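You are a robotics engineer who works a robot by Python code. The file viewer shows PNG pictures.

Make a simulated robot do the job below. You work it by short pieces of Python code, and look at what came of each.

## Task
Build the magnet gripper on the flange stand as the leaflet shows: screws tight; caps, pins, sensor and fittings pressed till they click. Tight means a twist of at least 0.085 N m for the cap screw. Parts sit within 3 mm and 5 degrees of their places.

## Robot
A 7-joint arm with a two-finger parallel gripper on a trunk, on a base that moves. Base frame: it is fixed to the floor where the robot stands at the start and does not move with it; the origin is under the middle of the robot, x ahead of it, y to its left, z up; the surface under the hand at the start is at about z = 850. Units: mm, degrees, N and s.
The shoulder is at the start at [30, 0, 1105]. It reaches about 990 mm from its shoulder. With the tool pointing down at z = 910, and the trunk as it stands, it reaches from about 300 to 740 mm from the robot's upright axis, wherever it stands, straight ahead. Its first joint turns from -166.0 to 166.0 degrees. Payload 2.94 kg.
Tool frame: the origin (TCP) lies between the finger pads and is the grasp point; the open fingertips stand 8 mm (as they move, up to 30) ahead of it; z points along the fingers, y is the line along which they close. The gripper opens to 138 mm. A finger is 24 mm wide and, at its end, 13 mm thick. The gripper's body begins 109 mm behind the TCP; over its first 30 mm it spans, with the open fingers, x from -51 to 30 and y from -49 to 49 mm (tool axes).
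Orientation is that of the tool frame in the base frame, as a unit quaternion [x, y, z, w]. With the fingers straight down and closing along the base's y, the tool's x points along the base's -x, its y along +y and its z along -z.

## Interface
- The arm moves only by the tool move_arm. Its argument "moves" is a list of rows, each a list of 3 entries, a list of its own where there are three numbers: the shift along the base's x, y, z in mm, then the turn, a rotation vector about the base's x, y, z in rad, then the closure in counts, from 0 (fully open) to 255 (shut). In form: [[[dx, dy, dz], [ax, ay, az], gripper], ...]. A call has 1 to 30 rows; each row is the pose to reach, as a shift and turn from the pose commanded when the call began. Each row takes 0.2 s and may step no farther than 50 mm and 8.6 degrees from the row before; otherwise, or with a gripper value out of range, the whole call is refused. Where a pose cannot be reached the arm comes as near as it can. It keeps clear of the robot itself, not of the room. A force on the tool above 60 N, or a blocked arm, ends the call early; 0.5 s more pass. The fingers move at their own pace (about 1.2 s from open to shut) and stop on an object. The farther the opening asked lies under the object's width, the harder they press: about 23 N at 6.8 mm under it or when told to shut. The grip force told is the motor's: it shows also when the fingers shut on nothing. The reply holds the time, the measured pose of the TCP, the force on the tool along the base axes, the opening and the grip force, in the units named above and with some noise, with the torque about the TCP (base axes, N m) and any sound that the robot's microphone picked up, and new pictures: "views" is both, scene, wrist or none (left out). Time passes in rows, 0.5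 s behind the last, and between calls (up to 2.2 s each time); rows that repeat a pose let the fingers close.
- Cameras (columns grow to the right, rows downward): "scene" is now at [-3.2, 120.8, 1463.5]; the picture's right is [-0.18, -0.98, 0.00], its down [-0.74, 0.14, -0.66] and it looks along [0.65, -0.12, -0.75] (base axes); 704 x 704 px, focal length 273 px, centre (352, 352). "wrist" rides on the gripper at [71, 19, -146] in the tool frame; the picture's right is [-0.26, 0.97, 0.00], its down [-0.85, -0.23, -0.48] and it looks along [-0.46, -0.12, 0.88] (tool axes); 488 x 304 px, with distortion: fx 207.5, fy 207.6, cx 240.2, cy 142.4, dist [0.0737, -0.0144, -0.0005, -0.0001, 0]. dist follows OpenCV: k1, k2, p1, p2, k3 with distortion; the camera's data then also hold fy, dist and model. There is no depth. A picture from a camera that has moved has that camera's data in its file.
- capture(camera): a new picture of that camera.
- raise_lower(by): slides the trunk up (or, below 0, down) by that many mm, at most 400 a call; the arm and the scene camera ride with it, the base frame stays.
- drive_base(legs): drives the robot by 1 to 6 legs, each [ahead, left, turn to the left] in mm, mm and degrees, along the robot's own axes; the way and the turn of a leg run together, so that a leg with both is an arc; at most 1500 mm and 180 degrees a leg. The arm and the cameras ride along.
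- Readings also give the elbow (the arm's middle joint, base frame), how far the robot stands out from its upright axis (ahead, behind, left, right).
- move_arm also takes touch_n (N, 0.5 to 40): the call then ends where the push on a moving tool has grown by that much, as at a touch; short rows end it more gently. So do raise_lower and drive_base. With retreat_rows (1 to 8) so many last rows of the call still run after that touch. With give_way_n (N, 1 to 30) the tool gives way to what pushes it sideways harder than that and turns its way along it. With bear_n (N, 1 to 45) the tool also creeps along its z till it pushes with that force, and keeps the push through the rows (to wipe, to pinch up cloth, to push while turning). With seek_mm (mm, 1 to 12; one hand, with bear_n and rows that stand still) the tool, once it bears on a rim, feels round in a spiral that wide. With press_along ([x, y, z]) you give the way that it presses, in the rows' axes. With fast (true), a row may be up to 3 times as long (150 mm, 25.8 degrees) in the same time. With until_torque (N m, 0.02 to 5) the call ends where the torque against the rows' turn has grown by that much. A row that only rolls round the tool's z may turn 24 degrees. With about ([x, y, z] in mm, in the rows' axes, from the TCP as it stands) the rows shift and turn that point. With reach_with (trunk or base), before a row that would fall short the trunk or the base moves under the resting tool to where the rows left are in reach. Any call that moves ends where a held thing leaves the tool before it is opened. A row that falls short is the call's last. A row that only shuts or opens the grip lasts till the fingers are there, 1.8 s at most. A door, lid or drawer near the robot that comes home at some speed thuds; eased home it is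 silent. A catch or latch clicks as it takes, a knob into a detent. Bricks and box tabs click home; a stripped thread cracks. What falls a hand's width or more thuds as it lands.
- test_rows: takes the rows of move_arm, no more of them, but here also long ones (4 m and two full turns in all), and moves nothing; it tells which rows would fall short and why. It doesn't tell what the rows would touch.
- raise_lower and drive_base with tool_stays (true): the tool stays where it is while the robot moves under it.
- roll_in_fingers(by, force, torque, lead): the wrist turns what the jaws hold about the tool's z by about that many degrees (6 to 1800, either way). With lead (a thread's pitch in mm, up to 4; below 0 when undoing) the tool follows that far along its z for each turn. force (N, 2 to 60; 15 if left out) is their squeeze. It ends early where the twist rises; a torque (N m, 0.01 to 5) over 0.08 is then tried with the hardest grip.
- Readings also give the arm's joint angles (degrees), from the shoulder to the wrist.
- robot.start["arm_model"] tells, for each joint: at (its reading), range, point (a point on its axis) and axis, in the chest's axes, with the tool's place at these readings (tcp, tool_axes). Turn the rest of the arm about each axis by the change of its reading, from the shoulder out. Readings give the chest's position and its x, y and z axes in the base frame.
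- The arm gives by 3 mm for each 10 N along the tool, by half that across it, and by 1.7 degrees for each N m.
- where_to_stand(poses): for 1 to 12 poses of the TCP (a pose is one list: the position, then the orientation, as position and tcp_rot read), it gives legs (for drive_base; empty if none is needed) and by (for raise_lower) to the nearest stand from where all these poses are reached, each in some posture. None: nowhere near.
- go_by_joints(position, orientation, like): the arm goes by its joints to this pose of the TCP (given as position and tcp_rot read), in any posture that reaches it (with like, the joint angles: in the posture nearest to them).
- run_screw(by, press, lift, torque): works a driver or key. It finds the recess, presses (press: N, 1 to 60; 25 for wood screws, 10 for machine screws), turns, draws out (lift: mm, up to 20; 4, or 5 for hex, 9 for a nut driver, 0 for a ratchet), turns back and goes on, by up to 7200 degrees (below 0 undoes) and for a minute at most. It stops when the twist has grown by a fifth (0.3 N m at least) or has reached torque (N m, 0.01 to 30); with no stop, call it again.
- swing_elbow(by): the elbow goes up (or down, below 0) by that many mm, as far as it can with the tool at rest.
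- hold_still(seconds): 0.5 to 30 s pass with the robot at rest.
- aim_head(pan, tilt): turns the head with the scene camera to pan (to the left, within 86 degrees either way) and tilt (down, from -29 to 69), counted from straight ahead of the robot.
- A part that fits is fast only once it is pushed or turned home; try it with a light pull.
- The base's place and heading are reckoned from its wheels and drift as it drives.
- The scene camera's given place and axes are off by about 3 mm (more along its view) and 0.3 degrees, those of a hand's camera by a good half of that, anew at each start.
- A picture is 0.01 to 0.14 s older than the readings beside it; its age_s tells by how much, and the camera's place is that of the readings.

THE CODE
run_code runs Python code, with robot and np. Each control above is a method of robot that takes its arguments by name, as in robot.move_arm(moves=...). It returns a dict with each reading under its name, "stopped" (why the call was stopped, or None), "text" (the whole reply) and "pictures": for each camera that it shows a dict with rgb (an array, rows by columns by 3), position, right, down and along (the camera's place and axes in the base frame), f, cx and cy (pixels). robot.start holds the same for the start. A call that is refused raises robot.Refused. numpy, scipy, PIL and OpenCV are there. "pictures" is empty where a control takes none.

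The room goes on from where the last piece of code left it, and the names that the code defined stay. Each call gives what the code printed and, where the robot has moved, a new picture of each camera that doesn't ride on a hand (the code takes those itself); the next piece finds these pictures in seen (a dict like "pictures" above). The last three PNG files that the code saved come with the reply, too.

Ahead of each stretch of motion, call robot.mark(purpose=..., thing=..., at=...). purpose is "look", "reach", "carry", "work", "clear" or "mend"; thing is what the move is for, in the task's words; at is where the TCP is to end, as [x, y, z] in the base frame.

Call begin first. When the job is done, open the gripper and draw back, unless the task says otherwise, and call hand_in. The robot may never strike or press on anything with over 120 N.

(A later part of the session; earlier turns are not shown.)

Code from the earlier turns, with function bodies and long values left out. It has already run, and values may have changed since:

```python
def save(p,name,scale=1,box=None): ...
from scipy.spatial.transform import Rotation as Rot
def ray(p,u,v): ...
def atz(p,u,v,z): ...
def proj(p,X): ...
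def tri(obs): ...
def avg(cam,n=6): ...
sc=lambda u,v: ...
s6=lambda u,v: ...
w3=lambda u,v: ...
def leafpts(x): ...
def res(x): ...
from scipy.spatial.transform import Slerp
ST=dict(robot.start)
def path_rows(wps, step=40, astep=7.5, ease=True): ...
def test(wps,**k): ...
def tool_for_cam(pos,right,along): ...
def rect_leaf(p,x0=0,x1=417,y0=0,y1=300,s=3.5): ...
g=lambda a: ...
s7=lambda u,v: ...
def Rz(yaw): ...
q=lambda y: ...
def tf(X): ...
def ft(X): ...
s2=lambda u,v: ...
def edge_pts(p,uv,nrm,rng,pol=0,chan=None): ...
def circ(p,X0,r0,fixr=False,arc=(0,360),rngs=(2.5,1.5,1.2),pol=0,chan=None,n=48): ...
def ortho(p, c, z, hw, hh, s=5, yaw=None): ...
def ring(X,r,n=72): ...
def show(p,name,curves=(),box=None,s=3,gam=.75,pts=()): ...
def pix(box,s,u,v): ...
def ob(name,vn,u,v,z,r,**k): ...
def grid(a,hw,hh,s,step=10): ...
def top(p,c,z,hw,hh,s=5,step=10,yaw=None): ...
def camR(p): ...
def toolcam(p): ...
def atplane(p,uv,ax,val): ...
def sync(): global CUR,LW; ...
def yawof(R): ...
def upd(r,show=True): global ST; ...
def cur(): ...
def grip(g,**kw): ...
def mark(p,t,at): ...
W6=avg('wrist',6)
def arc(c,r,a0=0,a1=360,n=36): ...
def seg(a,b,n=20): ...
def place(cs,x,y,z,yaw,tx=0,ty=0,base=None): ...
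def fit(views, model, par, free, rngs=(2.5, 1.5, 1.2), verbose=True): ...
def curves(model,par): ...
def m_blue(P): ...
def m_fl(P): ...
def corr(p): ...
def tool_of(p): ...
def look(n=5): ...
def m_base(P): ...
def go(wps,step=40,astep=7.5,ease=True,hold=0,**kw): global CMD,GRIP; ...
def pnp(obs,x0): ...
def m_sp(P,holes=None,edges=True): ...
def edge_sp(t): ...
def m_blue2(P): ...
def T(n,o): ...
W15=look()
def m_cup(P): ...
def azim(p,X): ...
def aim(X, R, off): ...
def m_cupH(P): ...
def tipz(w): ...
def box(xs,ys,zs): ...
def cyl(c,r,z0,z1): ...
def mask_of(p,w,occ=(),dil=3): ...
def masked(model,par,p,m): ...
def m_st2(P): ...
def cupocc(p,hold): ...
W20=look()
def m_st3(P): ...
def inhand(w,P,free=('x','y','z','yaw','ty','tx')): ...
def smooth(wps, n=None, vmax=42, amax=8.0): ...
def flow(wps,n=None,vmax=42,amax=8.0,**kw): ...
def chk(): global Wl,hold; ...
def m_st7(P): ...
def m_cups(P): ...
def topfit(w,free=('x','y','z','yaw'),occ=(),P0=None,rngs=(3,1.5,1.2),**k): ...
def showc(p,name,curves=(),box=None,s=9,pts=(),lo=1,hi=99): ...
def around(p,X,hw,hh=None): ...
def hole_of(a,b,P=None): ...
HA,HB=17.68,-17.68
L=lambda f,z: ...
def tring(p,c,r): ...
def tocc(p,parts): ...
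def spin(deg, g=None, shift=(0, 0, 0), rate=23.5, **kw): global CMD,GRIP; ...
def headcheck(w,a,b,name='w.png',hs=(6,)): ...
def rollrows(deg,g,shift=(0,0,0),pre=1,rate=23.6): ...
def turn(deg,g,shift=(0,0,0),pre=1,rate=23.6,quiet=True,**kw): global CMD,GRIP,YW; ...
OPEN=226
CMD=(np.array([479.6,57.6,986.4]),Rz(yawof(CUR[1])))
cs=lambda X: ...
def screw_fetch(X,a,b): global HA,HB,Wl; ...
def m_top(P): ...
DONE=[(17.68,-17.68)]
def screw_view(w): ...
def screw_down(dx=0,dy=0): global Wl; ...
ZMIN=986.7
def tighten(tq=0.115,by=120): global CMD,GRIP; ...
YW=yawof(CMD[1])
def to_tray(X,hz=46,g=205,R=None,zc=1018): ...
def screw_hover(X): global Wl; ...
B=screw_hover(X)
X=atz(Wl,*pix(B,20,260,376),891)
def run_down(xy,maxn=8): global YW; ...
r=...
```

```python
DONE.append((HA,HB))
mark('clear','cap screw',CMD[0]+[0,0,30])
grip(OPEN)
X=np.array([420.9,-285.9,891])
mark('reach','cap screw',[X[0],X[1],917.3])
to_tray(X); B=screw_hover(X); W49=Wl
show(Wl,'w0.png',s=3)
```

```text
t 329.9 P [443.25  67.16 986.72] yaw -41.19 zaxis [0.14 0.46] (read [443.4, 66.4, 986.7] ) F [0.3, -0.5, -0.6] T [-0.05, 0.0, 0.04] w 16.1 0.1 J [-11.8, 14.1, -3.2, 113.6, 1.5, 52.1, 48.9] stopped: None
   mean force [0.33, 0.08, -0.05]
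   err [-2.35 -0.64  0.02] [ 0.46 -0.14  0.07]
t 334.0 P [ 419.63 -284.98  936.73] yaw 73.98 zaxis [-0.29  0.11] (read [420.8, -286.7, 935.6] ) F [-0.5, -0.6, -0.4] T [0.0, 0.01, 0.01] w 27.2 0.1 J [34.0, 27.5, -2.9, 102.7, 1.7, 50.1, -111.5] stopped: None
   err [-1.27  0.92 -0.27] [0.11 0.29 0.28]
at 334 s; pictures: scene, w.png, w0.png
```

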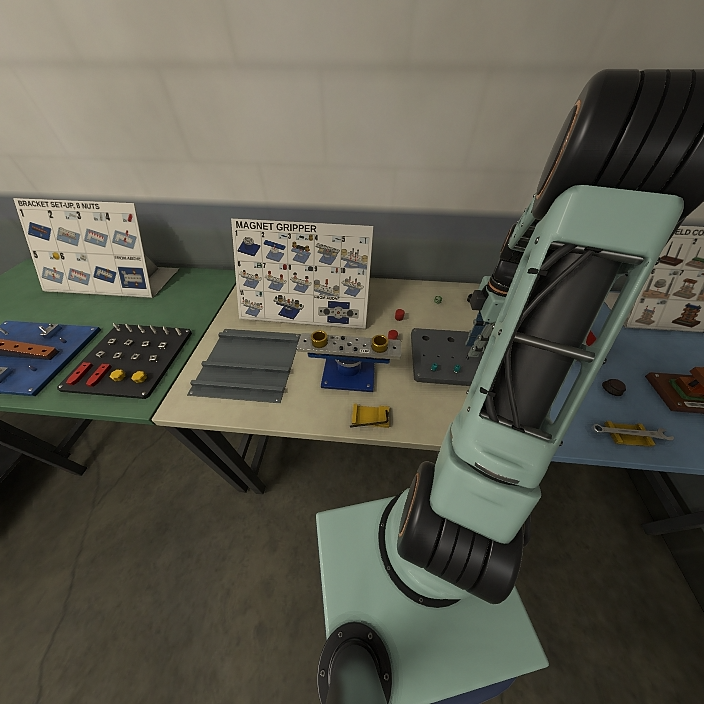

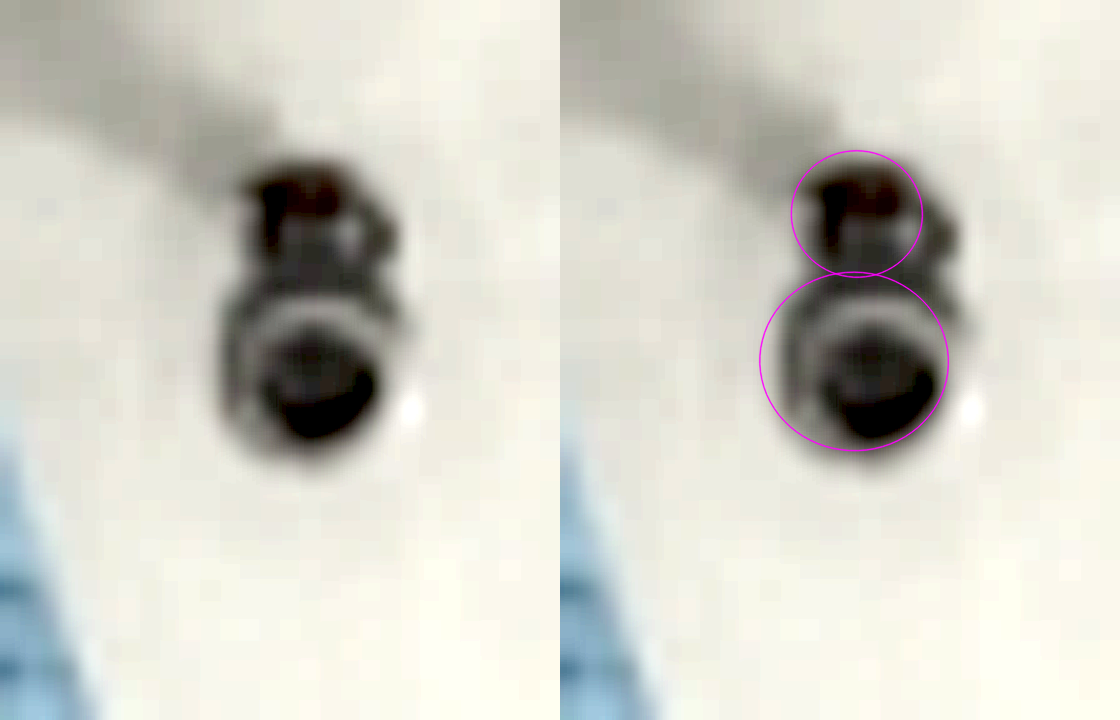

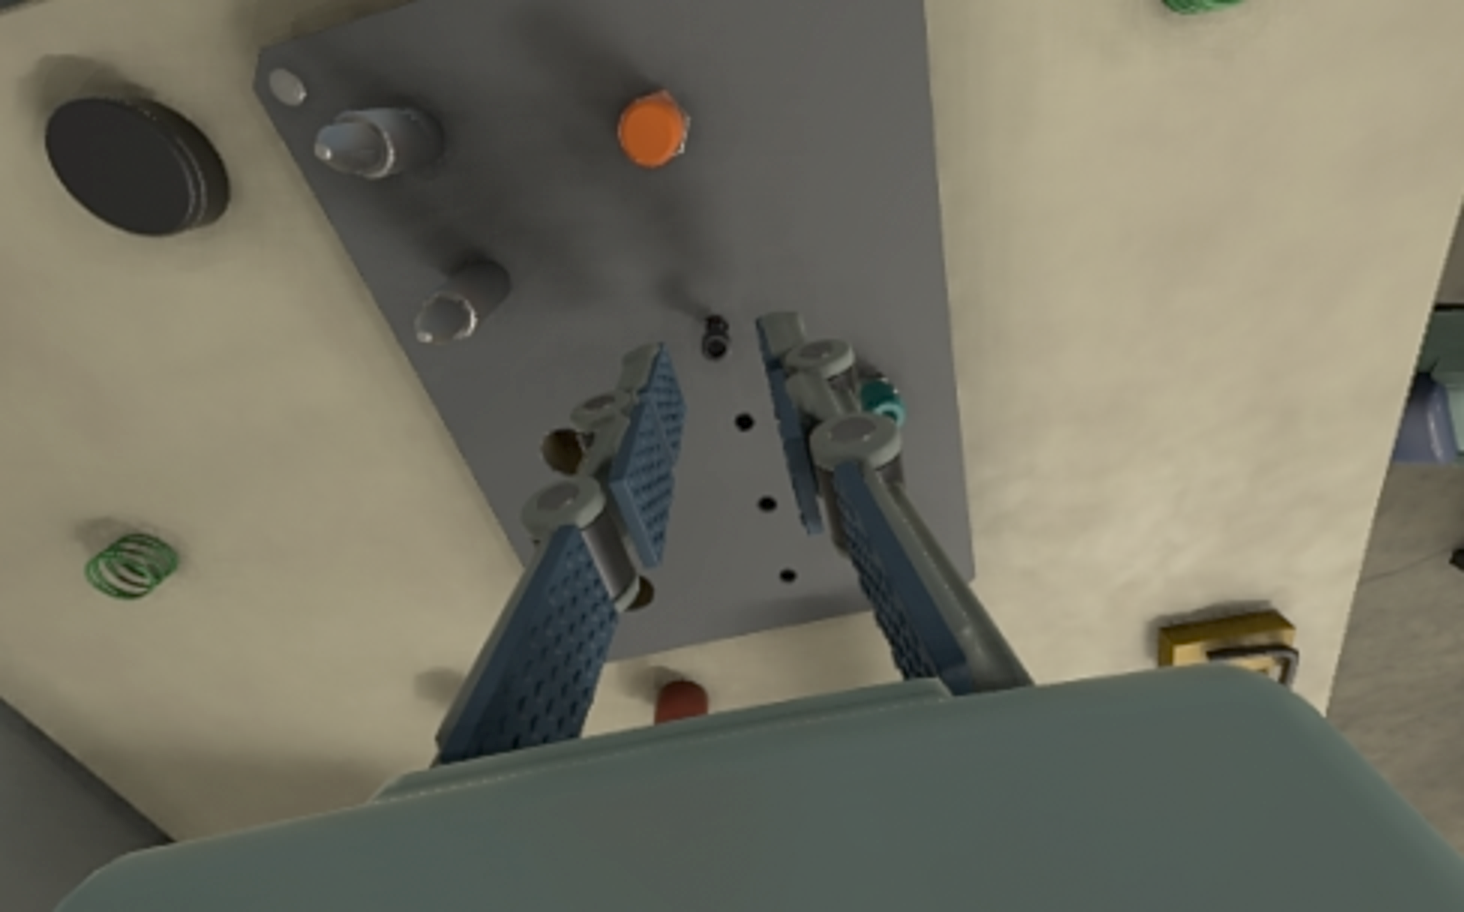

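```python
X=atz(Wl,*pix(B,20,316,379),891); print(X)
ht=screw_fetch(X+[.3,-.3,0],-17.68,-17.68)
```

```text
[ 420.42 -284.57  891.  ]
t 335.0 P [ 420.51 -284.45  918.02] yaw 73.74 zaxis [-0.32  0.02] (read [420.3, -285.0, 917.8] ) F [-0.6, -0.7, -0.3] T [-0.03, 0.04, 0.0] w 27.2 0.0 J [34.0, 29.2, -2.8, 103.7, 1.7, 47.5, -111.4] stopped: None
   err [-0.21  0.41  0.72] [0.03 0.32 0.04]
t 335.8 P [ 420.42 -284.46  917.92] yaw 73.73 zaxis [-0.32  0.02] (read [420.2, -285.0, 917.8] ) F [-0.5, -0.6, 0.5] T [0.01, -0.01, -0.01] w 10.0 22.5 J [34.0, 29.2, -2.8, 103.7, 1.7, 47.5, -111.4] stopped: None
   mean force [-0.17, 0.06, 0.16]
   err [-0.3   0.4   0.62] [0.02 0.32 0.03]
t 339.5 P [ 468.39   22.78 1032.43] yaw 73.82 zaxis [-0.33  0.14] (read [467.0, 22.4, 1030.6] ) F [-0.3, -0.8, -0.1] T [0.01, -0.04, 0.0] w 10.0 22.6 J [6.1, 13.9, 10.2, 105.9, -2.6, 60.8, -68.7] stopped: None
   err [-0.68 -0.91  1.23] [0.14 0.33 0.12]
{'x': 458.68, 'y': 46.06, 'yaw': 73.19} rms 0.25 med 0.17
hole in tool [-1.73 -2.15 77.22] hole [470.49  24.02 955.2 ]
at 339 s; pictures: scene, w.png
```

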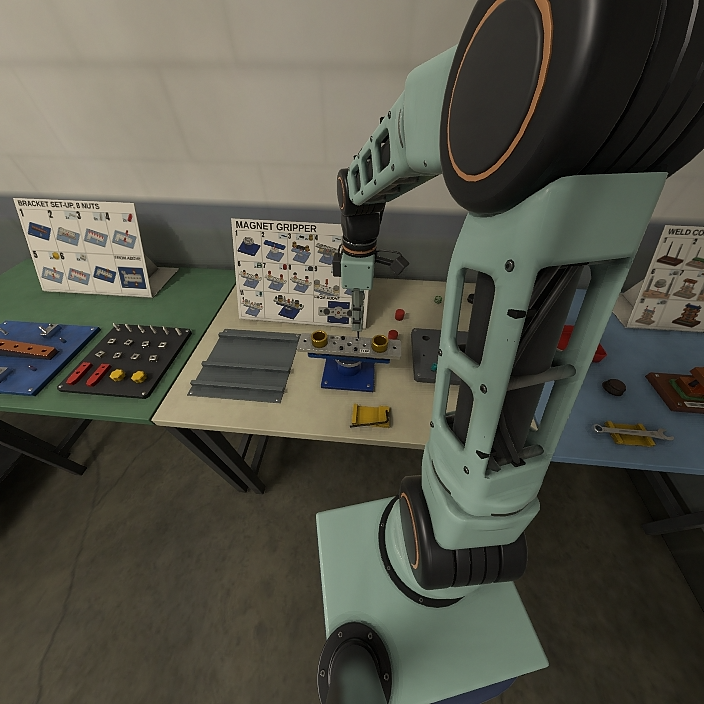

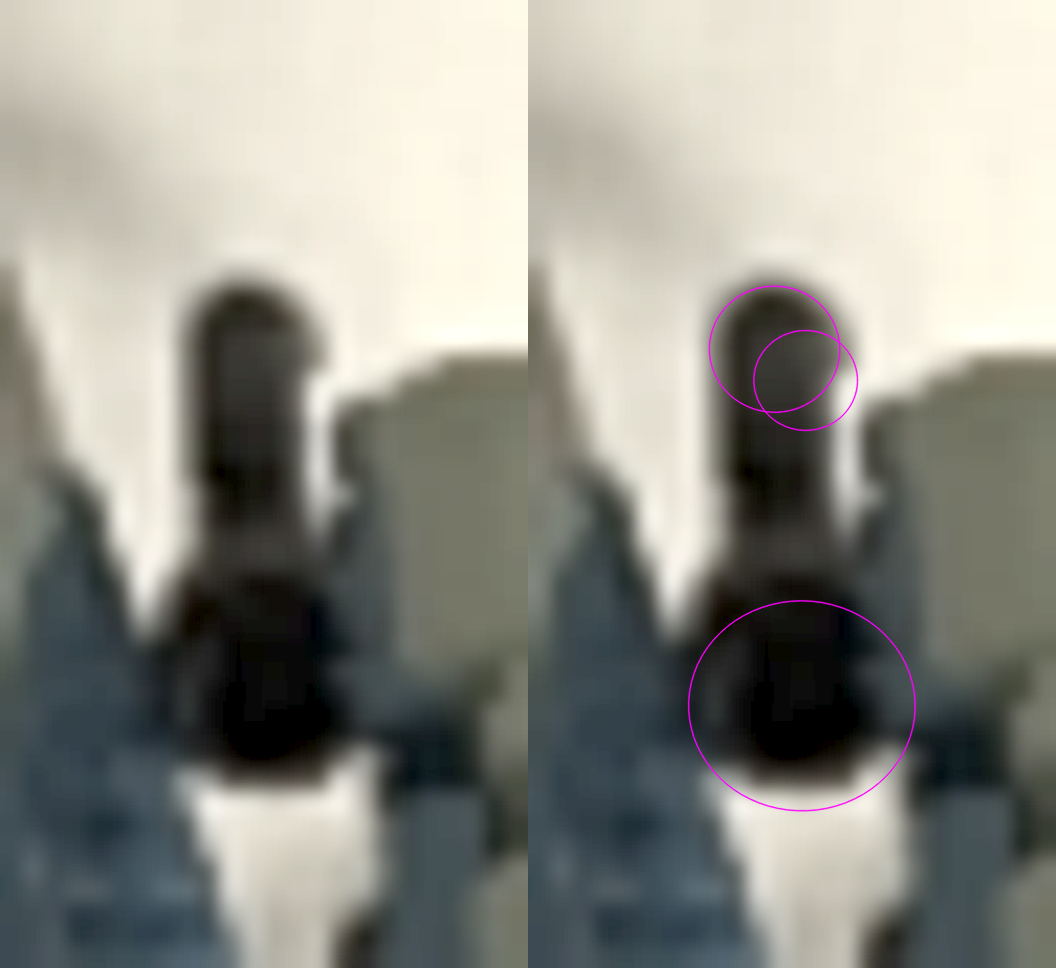

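```python
ht=screw_down(-2.0,-0.6)
```

```text
t 342.2 P [471.    24.11 991.58] yaw 73.88 zaxis [-0.14 -0.03] (read [469.9, 23.1, 991.7] ) F [3.0, 0.0, -0.2] T [-0.03, -0.08, 0.01] w 10.0 23.0 J [5.6, 17.0, 10.1, 108.7, -3.5, 54.7, -67.7] stopped: stopped in row 11: the force on the tool changed by as much as was asked; the commanded pose now lies on the row's line, as far along as the tool got
   stopped in row 11 the force on the tool changed by as much as was asked; the commanded pose now lies on the row's line, as far along as the tool got
   err [ 0.79 -1.34  0.  ] [-0.03  0.14  0.18]
{'x': 458.38, 'y': 45.28, 'yaw': 73.16} rms 0.22 med 0.17
hole in tool [ 1.02  0.46 36.38] hole [470.19  23.24 955.2 ]
at 342 s; pictures: scene, w.png
```

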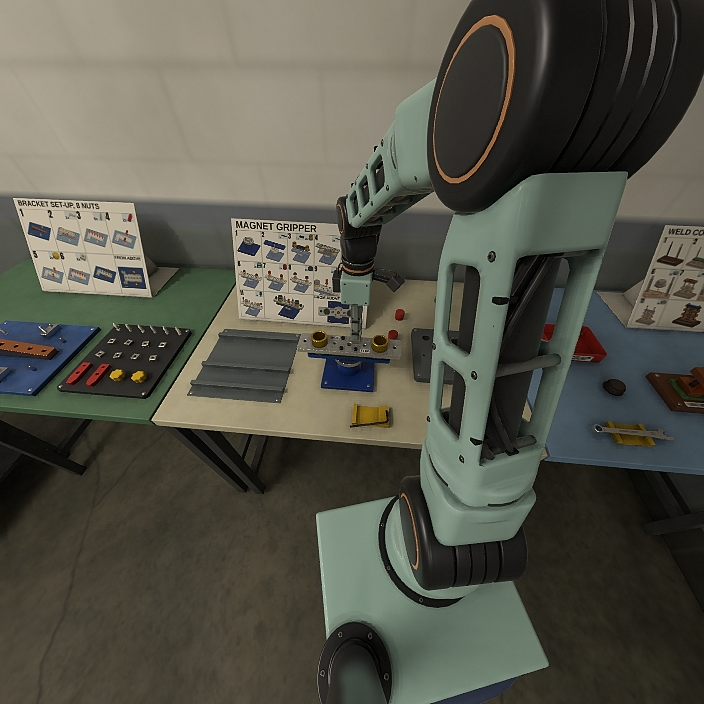

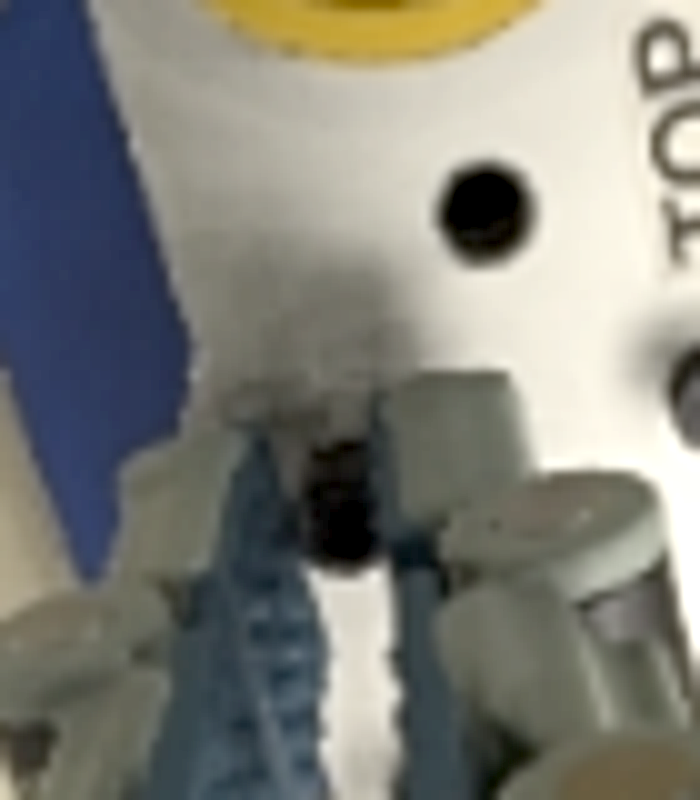

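```python
mark('work','cap screw',[469.8,23.5,ZMIN])
tot,r=run_down([469.8,23.5],7)
if r['stopped']:
    r=turn(-7,255,pre=0,rate=3.6)
```

```text
t 344.6 turned -221 yaw -146.7 P [468.23  22.43 992.21] F [-0.5, -1.0, 1.8] T [-0.07, 0.0, 0.03] w 10.0 J -24.8 142.2 None {}
t 348.0 turned 282 yaw 135.1 P [468.4   23.31 989.84] F [-0.1, 0.5, -0.6] T [0.0, -0.01, -0.02] w 15.8 J 14.8 -125.1 None {}
t 351.5 turned -282 yaw -147.0 P [468.12  22.95 990.07] F [1.4, -1.7, -0.1] T [-0.05, -0.05, -0.02] w 8.8 J -24.4 142.4 None {}
t 354.8 turned 282 yaw 135.1 P [469.58  23.11 989.3 ] F [0.3, 0.4, -0.3] T [0.0, -0.01, 0.02] w 16.1 J 15.1 -124.5 None {}
t 358.1 turned -282 yaw -147.3 P [470.41  24.01 988.88] F [1.9, 0.1, 0.1] T [-0.02, -0.1, 0.01] w 8.7 J -24.1 142.7 None {}
t 361.6 turned 282 yaw 135.3 P [469.08  24.   986.66] F [-1.1, 1.4, -0.5] T [-0.02, 0.01, -0.02] w 16.0 J 15.6 -124.4 None {}
t 364.8 turned -282 yaw -147.1 P [469.31  22.83 990.13] F [2.5, -2.7, 0.1] T [-0.08, -0.07, 0.0] w 9.0 J -23.7 142.8 None {}
t 368.1 turned 282 yaw 135.3 P [467.16  22.11 988.91] F [0.7, 0.5, 0.4] T [0.0, -0.01, 0.01] w 16.1 J 15.9 -124.6 None {}
t 371.6 turned -282 yaw -146.9 P [469.17  22.58 987.18] F [1.6, -0.2, 0.0] T [0.02, -0.02, 0.05] w 8.6 J -23.6 142.5 None {}
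t 374.8 turned 282 yaw 135.2 P [469.23  22.66 988.13] F [0.0, -0.1, 0.2] T [-0.02, 0.0, 0.02] w 16.0 J 16.0 -124.2 None {}
t 378.1 turned -282 yaw -147.4 P [469.05  22.88 987.31] F [2.7, -0.8, -0.7] T [-0.02, -0.02, 0.0] w 8.9 J -25.3 141.8 None {}
t 381.4 turned 282 yaw 135.4 P [467.59  22.62 985.76] F [-0.9, -0.6, 0.5] T [0.0, 0.0, 0.01] w 15.7 J 14.6 -124.8 None {}
t 383.8 turned -114 yaw 21.1 P [468.47  22.34 986.08] F [-0.9, 0.1, -0.4] T [0.02, 0.0, 0.07] w 8.8 J -0.5 -18.0 stopped in row 8: the torque grew by the amount asked; the commanded pose is now the measured one {}
total 1744.6390547018634
t 384.5 turned -7 yaw 14.1 P [470.6   22.54 986.58] F [0.4, -0.1, -0.9] T [-0.01, 0.02, 0.12] w 9.0 J -1.4 -11.5 None {}
at 385 s; pictures: scene
```

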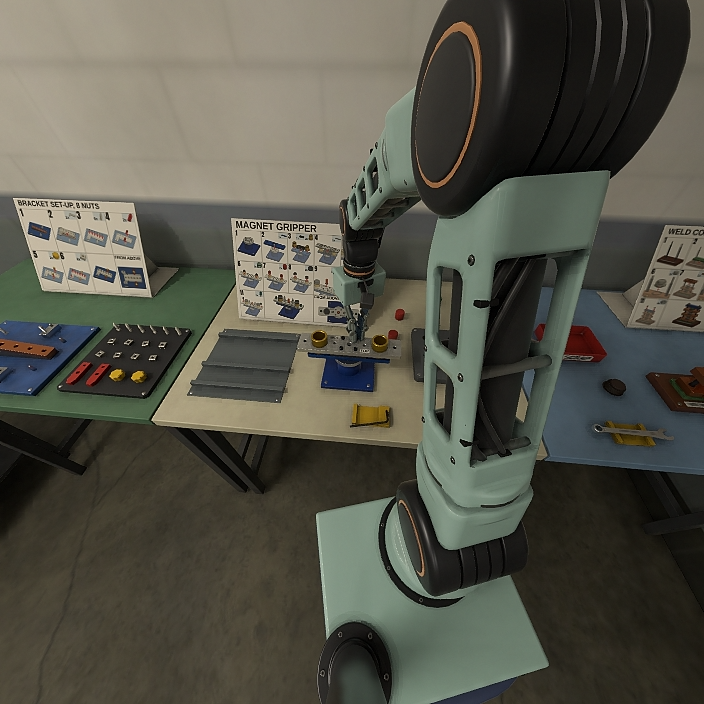

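```python
DONE.append((HA,HB))
X=np.array([700,-320,860.])
ims=[showc(w,None,box=around(w,X,24,24),s=10,lo=.5) for w in (W15,W20,W49)]
print([around(w,X,24,24) for w in (W15,W20,W49)])
Xm=np.array([549,-106,862.]); 
ims2=[showc(w,None,box=around(w,Xm,24,24),s=10,lo=.5) for w in (W15,W20,W6)]
print([around(w,Xm,24,24) for w in (W15,W20,W6)])
save(np.vstack([np.hstack(ims),np.hstack(ims2)]),'w.png')
```

```text
[(np.int64(19), np.int64(61), np.int64(67), np.int64(109)), (np.int64(60), np.int64(125), np.int64(108), np.int64(173)), (np.int64(16), np.int64(165), np.int64(64), np.int64(213))]
[(np.int64(226), np.int64(137), np.int64(274), np.int64(185)), (np.int64(242), np.int64(183), np.int64(290), np.int64(231)), (np.int64(105), np.int64(158), np.int64(153), np.int64(206))]
at 385 s; pictures: w.png
```

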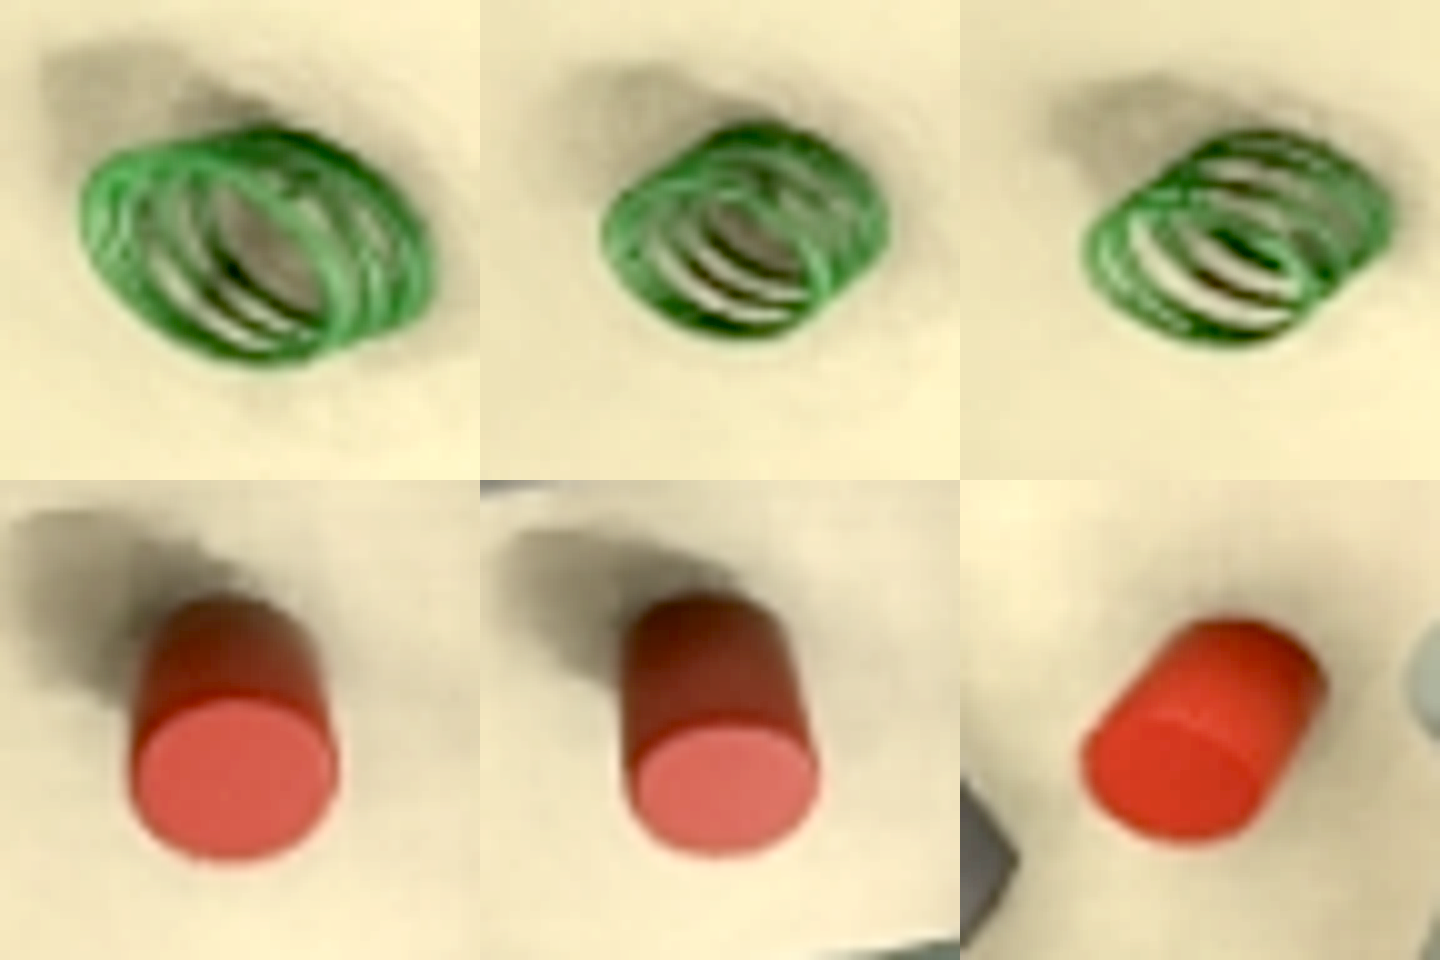

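```python
def cylfit(p,x,y,z0,h,r,free=('x','y','h','r'),rngs=(4,2.5,1.5,1.2),span=75,chan=None,r1=None,m=None):
    a=azim(p,[x,y])
    def mod(P):
        cs=[arc((0,0,P['h']),P['r'],a-span,a+span,30),arc((0,0,0),P['r'],a+180-span,a+180+span,30)]
        if chan is not None: cs=[c+(chan,) for c in cs]
        return place(cs,P['x'],P['y'],P['z'],0)
    P0=dict(x=x,y=y,z=z0,h=h,r=r)
    if m is not None: mod=masked(mod,P0,p,m)
    P=fit(p,mod,P0,list(free),rngs=rngs); return P,curves(mod,P)
ims=[]
for w in (W15,W20,W49):
    P,cv_=cylfit(w,701,-319,850,22,13); ims.append(showc(w,None,cv_,box=around(w,X,24,24),s=8,lo=.5))
ims2=[]
for w in (W15,W20,W6):
    P,cv_=cylfit(w,549,-105,850,30,14); ims2.append(showc(w,None,cv_,box=around(w,Xm,24,24),s=8,lo=.5))
x2=atz(W20,*w3(593,646),880); print(x2)
P,cv_=cylfit(W20,x2[0],x2[1],850,30,14); ims2.append(showc(W20,None,cv_,box=around(W20,x2,24,24),s=8,lo=.5))
x3=atz(W49,*w3(120,168),866); print(x3)
P,cv_=cylfit(W49,x3[0],x3[1],850,16,23); ims.append(showc(W49,None,cv_,box=(0,8,96,104),s=4,lo=.5))
save(np.vstack([np.hstack(ims),np.hstack(ims2)]),'w.png')
def Rtilt(yaw,t): return Rot.from_euler('z',yaw,degrees=True)*Rot.from_euler('y',-t,degrees=True)*Rot.from_quat([0,1,0,0])
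def reach(pos,R):
    rows=[[list(map(float,np.array(pos)-CMD[0])),list(map(float,(R*CMD[1].inv()).as_rotvec())),255]]
    return robot.test_rows(moves=rows)['text']
for t in (10,15,20):
    R=Rtilt(-25,t); print(t,R.apply([0,0,1]),reach(np.array([701,-319,866])-R.apply([0,0,26]),R))
for t in (20,25,30):
    R=Rtilt(-34,t); print(t,reach(np.array([684,-441,860])-R.apply([0,0,24]),R))
print(reach([249,-301,890],Rz(-40)))
```

```text
{'x': 700.52, 'y': -319.64, 'h': 10.66, 'r': 12.57} rms 0.36 med 0.10
{'x': 698.45, 'y': -319.01, 'h': 14.73, 'r': 12.17} rms 0.17 med 0.12
{'x': 698.05, 'y': -318.22, 'h': 22.84, 'r': 11.57} rms 0.25 med 0.13
{'x': 550.9, 'y': -107.54, 'h': 26.47, 'r': 14.16} rms 0.24 med 0.08
{'x': 550.16, 'y': -108.31, 'h': 26.97, 'r': 13.81} rms 0.08 med 0.06
{'x': 549.34, 'y': -104.73, 'h': 25.83, 'r': 14.06} rms 0.10 med 0.06
[ 635.21 -161.85  880.  ]
{'x': 639.8, 'y': -158.6, 'h': 26.99, 'r': 13.68} rms 0.13 med 0.08
[ 551.45 -419.52  866.  ]
{'x': 551.98, 'y': -418.9, 'h': 15.62, 'r': 19.4} rms 0.14 med 0.09
10 [ 0.16 -0.07 -0.98] every row is in reach
15 [ 0.23 -0.11 -0.97] every row is in reach
20 [ 0.31 -0.14 -0.94] every row is in reach
20 every row is in reach
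25 every row is in reach
30 every row is in reach
every row is in reach
at 385 s; pictures: scene, w.png
```

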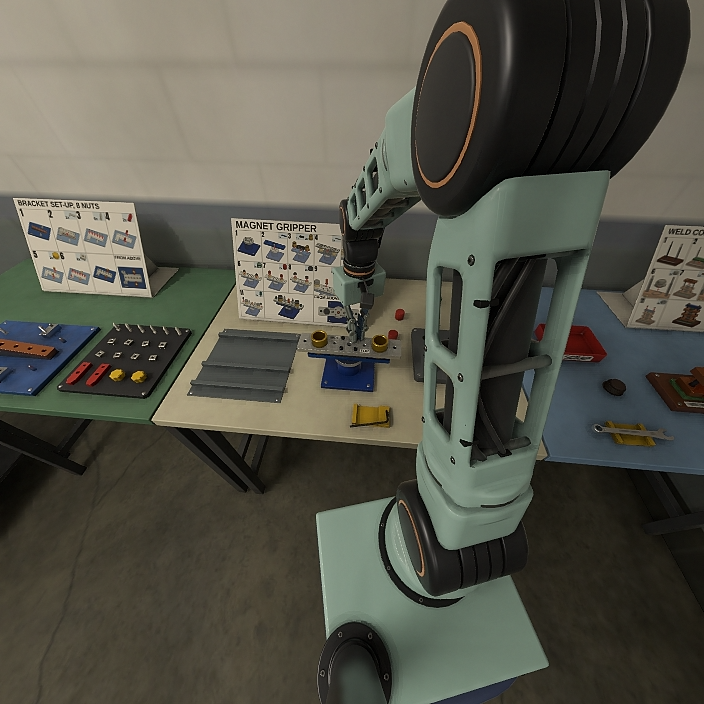

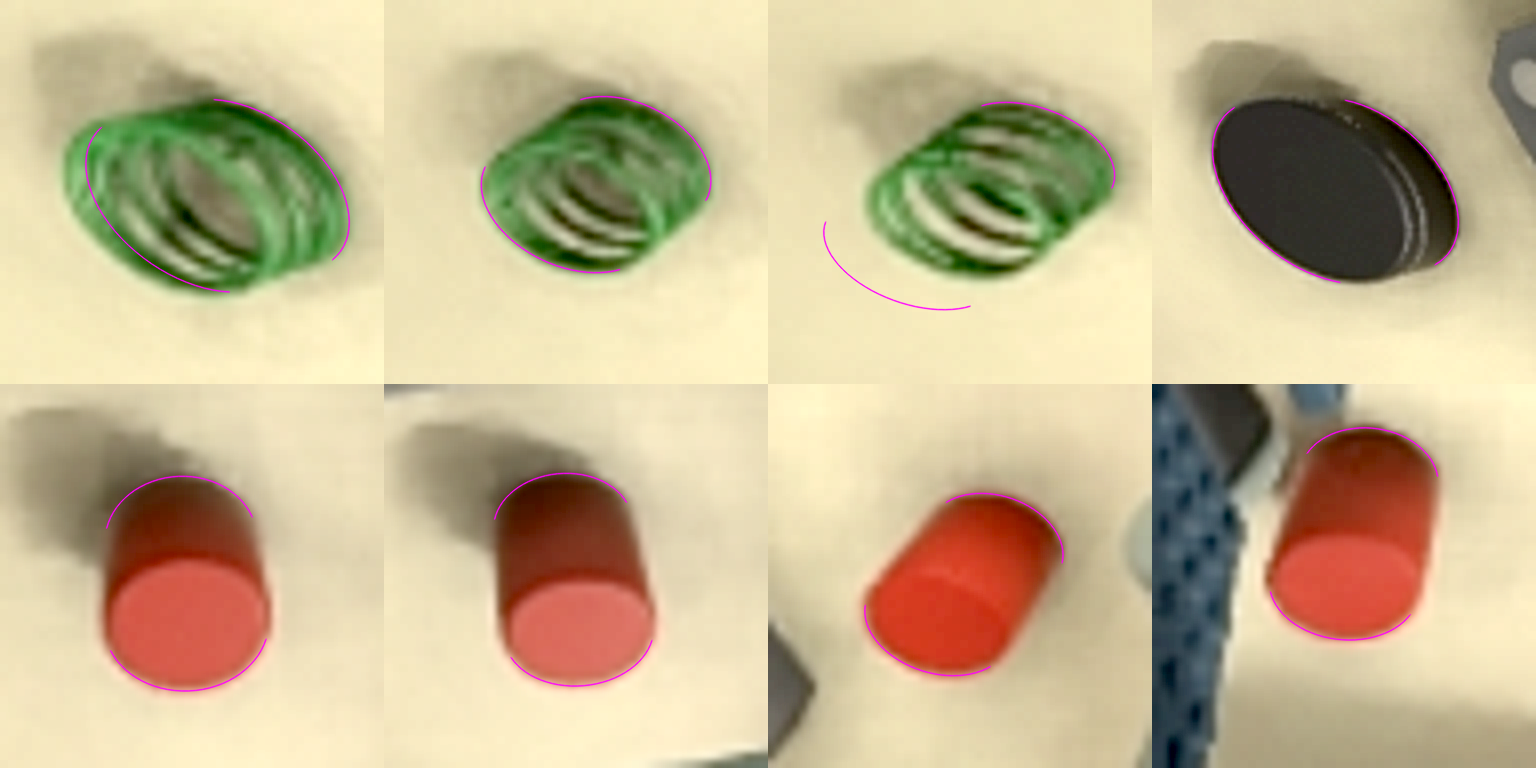

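```python
mark('clear','cap screw',CMD[0]+[0,0,30])
grip(OPEN)
W50=look(4)
Rf=Rz(-16.6)
X=np.array([246,-298,864.5])
mark('reach','spring',[X[0],X[1],888])
to_tray(X,hz=56,g=176,R=Rf,zc=1020)
W51=look(8)
B=around(W51,X-[0,0,7],36); print(B)
showc(W51,'w.png',[ring(X,12),ring(X-[0,0,14.5],12)],box=B,s=12,lo=.5)
show(W50,'w0.png',s=3)
```

```text
t 385.1 P [470.6   22.57 986.58] yaw 13.98 zaxis [0.14 0.37] (read [470.3, 21.7, 986.8] ) F [-0.2, 0.3, 0.3] T [0.02, 0.03, 0.01] w 15.3 0.1 J [-1.5, 17.0, 1.4, 109.4, 0.1, 53.4, -11.3] stopped: None
   mean force [0.19, 0.13, -0.12]
   err [ 0.8  -0.93 -0.12] [ 0.37 -0.14 -0.08]
t 388.3 P [ 246.1  -298.49  920.72] yaw -16.69 zaxis [0.36 0.11] (read [247.0, -299.1, 919.8] ) F [0.1, 0.5, -0.1] T [0.0, 0.05, -0.01] w 42.3 0.1 J [32.9, 15.5, -23.6, 126.9, 10.4, 39.2, -47.2] stopped: None
   err [ 0.1  -0.49  0.22] [ 0.11 -0.36 -0.09]
(np.int64(203), np.int64(72), np.int64(275), np.int64(144))
at 388 s; pictures: scene, w.png, w0.png
```

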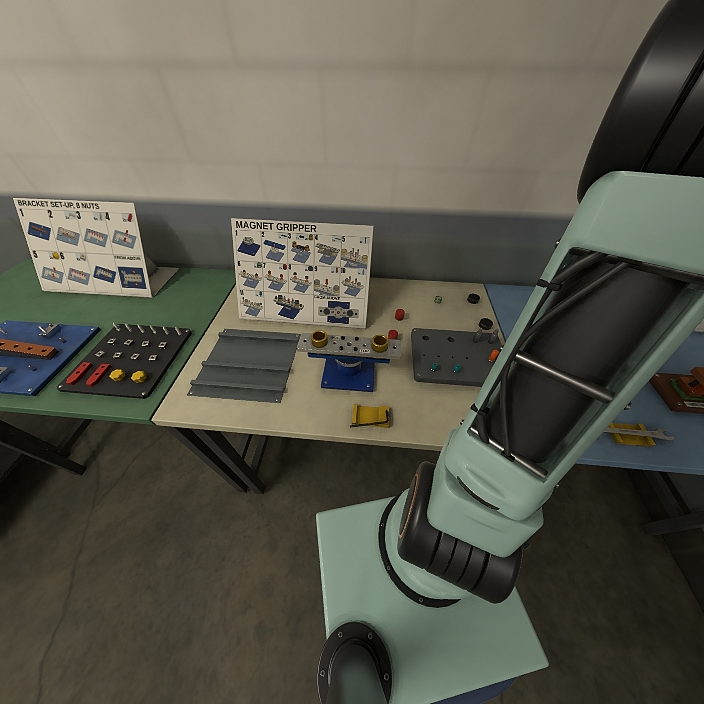

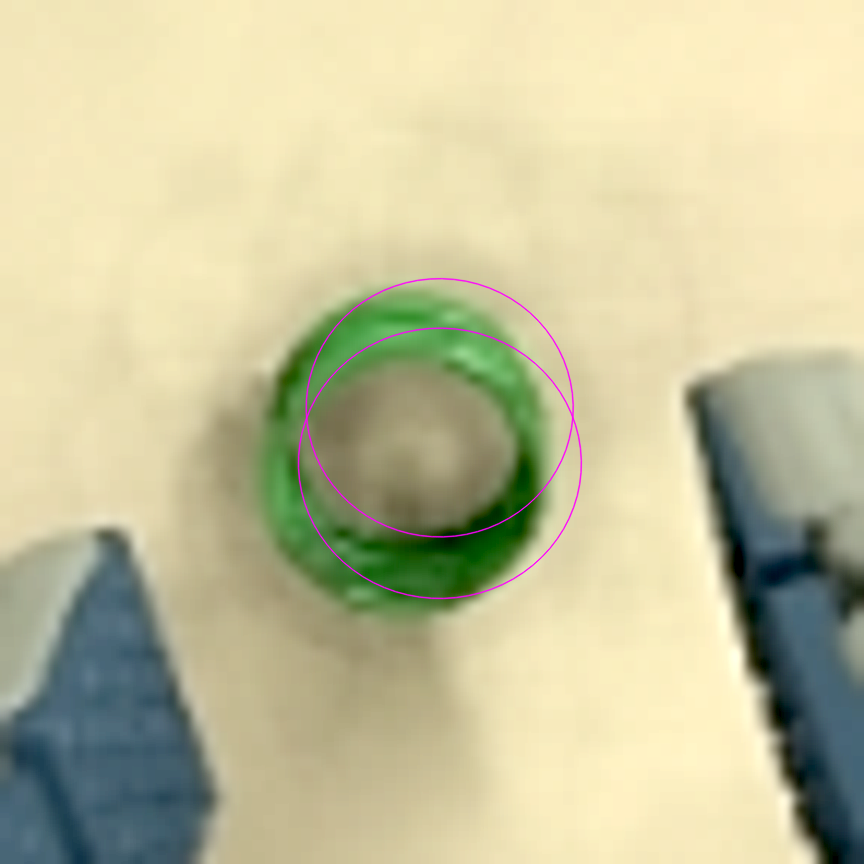

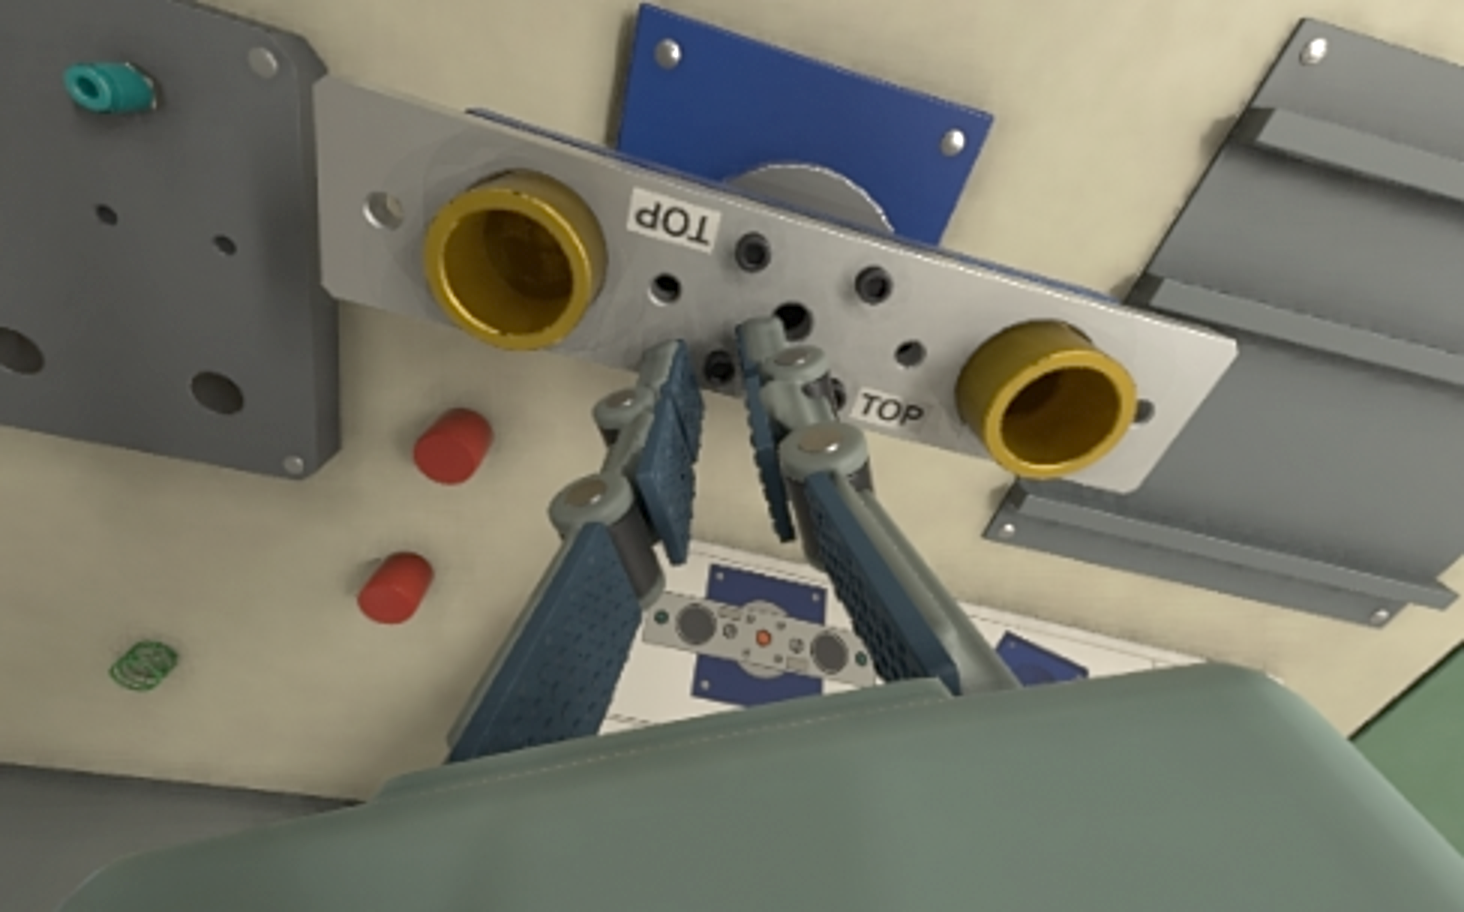

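```python
x=atz(W51,*pix(B,12,402,478),864.5)
P,cv_=cylfit(W51,x[0],x[1],850,14.5,12,free=('x','y','r'),rngs=(2,1.5,1.2),span=85)
flow([([P['x'],P['y'],864.5+24],)],n=5)
grip(255); assert 20<ST['width']<27
def cup_of(s,P=None): return hole_of(s*76,0,P)+[0,0,20]
def carry(tgt,zc,R=None,lift=25,vmax=34,f0=.3,**kw):
    R=R or CMD[1]; c=CMD[0].copy(); L=lambda f,z:np.r_[(c+(tgt-c)*f)[:2],z]; sl=Slerp([0,1],Rot.concatenate([CMD[1],R]))
    return flow([(L(0,c[2]+lift),),(L(f0*.2,c[2]+(zc-c[2])*.6),sl(.1)),(L(f0+.05,zc-4),sl(.4)),(L(.7,zc),sl(.8)),(L(.93,(zc+tgt[2])/2+2),R),(tgt,R)],vmax=vmax,**kw)
cp=cup_of(-1); tgt=cp+[0,0,46]
mark('carry','spring',cp+[0,0,33])
carry(tgt,1035)
W52=look(6)
show(W52,'w.png',s=3)
```

```text
{'x': 245.46, 'y': -301.32, 'r': 12.17} rms 0.22 med 0.11
t 389.8 P [ 244.19 -300.82  889.73] yaw -16.72 zaxis [0.44 0.08] (read [244.6, -301.3, 888.5] ) F [0.1, -0.2, 0.3] T [-0.01, 0.01, 0.01] w 42.3 0.1 J [35.4, 20.1, -21.8, 127.7, 13.9, 34.1, -50.9] stopped: None
   err [-1.27  0.5   1.23] [ 0.08 -0.44 -0.12]
t 390.7 P [ 244.31 -300.85  889.65] yaw -16.73 zaxis [0.45 0.07] (read [244.7, -301.3, 888.5] ) F [0.7, -1.3, -0.2] T [0.02, 0.04, 0.03] w 23.5 23.2 J [35.4, 20.1, -21.8, 127.7, 13.9, 34.1, -50.9] stopped: None
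   mean force [-0.05, -0.22, -0.25]
   err [-1.14  0.47  1.15] [ 0.07 -0.45 -0.13]
t 394.1 P [ 436.69  -27.57 1023.09] yaw -16.62 zaxis [0.42 0.09] (read [436.3, -29.1, 1022.2] ) F [0.5, 1.0, 0.5] T [-0.04, 0.01, 0.0] w 23.5 22.6 J [1.9, 9.3, -2.3, 113.3, 0.5, 57.0, 12.2] stopped: None
   err [ 1.27 -0.45  1.89] [ 0.09 -0.41 -0.02]
at 394 s; pictures: scene, w.png
```

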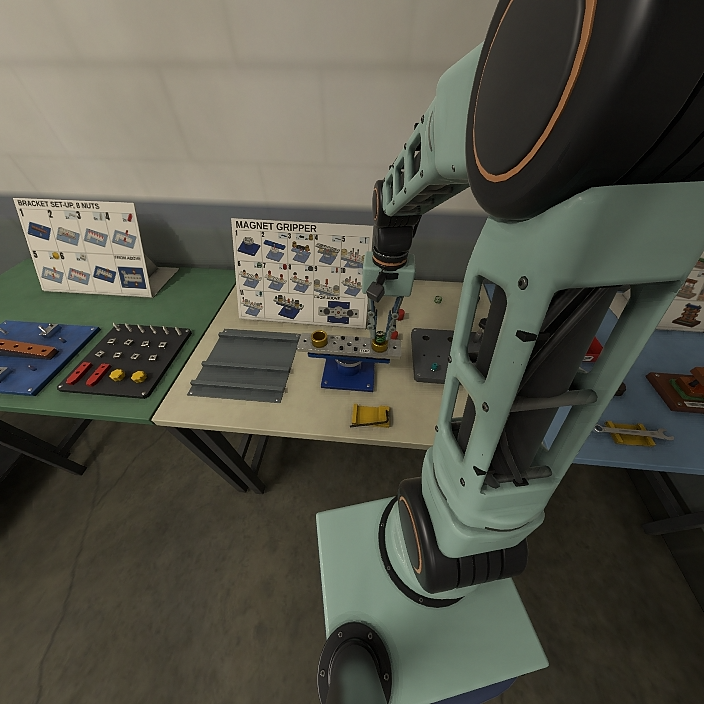

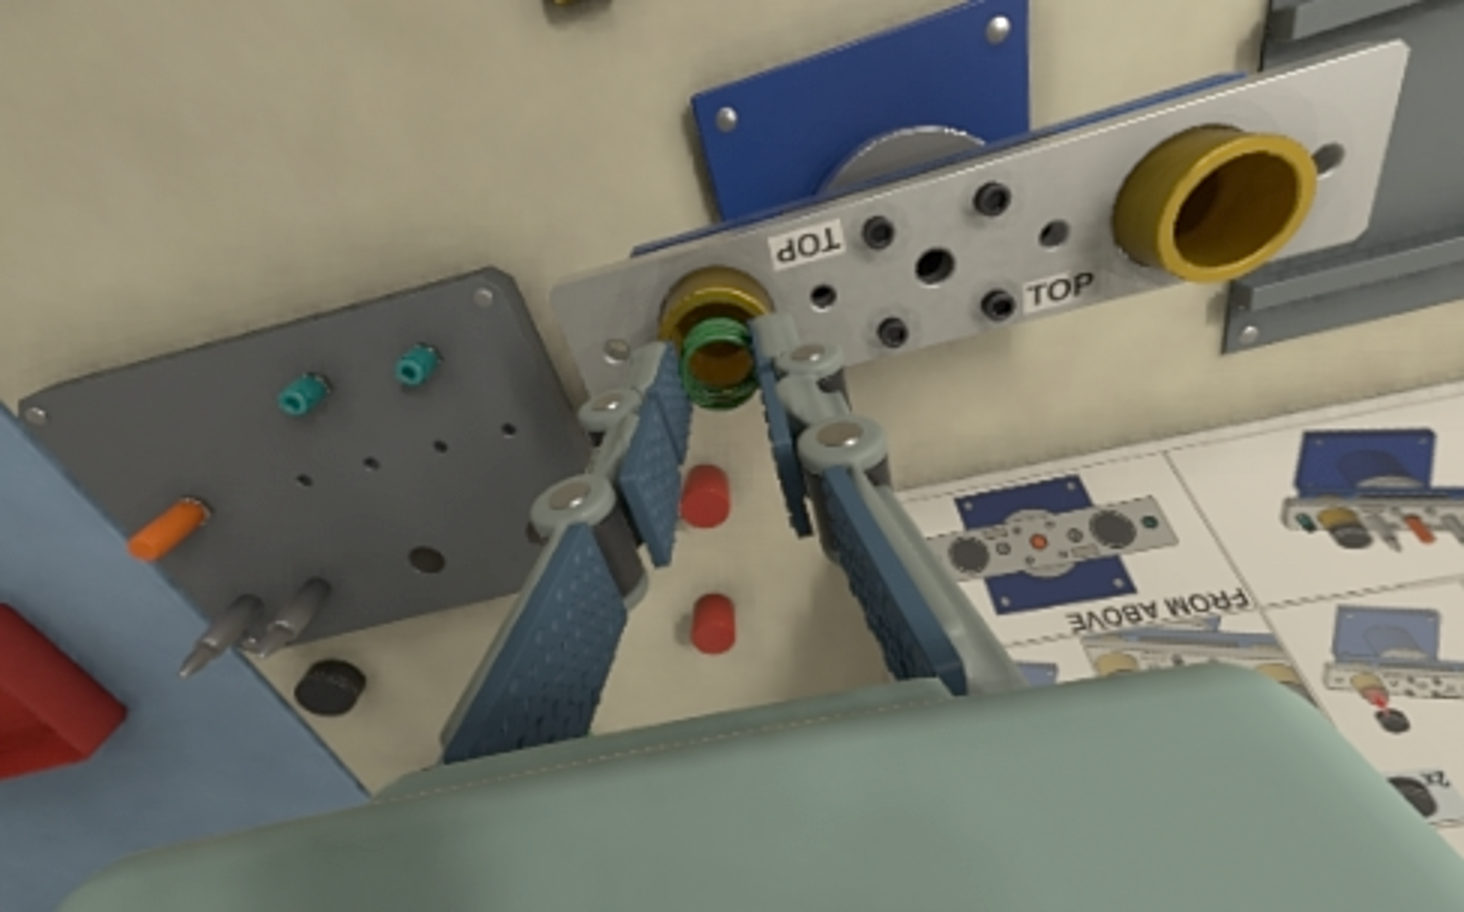

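```python
Q,mm=topfit(W52,('x','y','yaw'),occ=tocc(W52,[(13,23,41)]))
p,R=tool_of(W52); ct=R.inv().apply(cup_of(-1,Q)-p); print('cup in tool',ct)
Ps,cv_=cylfit(W52,p[0],p[1],p[2]-39.6,14.5,12.1,free=('x','y'),rngs=(2,1.5,1.2),span=55)
st=R.inv().apply(np.array([Ps['x'],Ps['y'],p[2]-39.6])-p); print('spring in tool',st)
d=R.apply(ct-st); d[2]=0; print(d)
showc(W52,'w.png',cv_+[ring(cup_of(-1,Q),15.8),ring(cup_of(-1,Q),20)],box=(205,75,275,150),s=12)
assert np.linalg.norm(d)<4
t0=CMD[0]+d*.7; 
go([([t0[0],t0[1],1016],),([t0[0],t0[1],1005],)],touch_n=3,step=4)
```

```text
{'x': 459.2, 'y': 45.14, 'yaw': 72.95} rms 0.47 med 0.18
cup in tool [ 0.11 -0.06 47.89]
{'x': 437.84, 'y': -27.73} rms 0.25 med 0.15
spring in tool [-0.89  0.03 39.61]
[-0.93  0.21  0.  ]
t 395.8 P [ 434.25  -26.95 1008.03] yaw -16.70 zaxis [ 0.38 -0.03] (read [435.4, -28.0, 1008.1] ) F [0.5, 0.1, 0.6] T [0.01, -0.01, 0.02] w 23.5 22.8 J [1.8, 10.2, -2.3, 114.8, 0.6, 54.6, 12.3] stopped: stopped in row 6: the force on the tool changed by as much as was asked; the commanded pose now lies on the row's line, as far along as the tool got
   stopped in row 6 the force on the tool changed by as much as was asked; the commanded pose now lies on the row's line, as far along as the tool got
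   err [-0.53  0.01  0.  ] [-0.03 -0.38 -0.1 ]
at 396 s; pictures: scene, w.png
```

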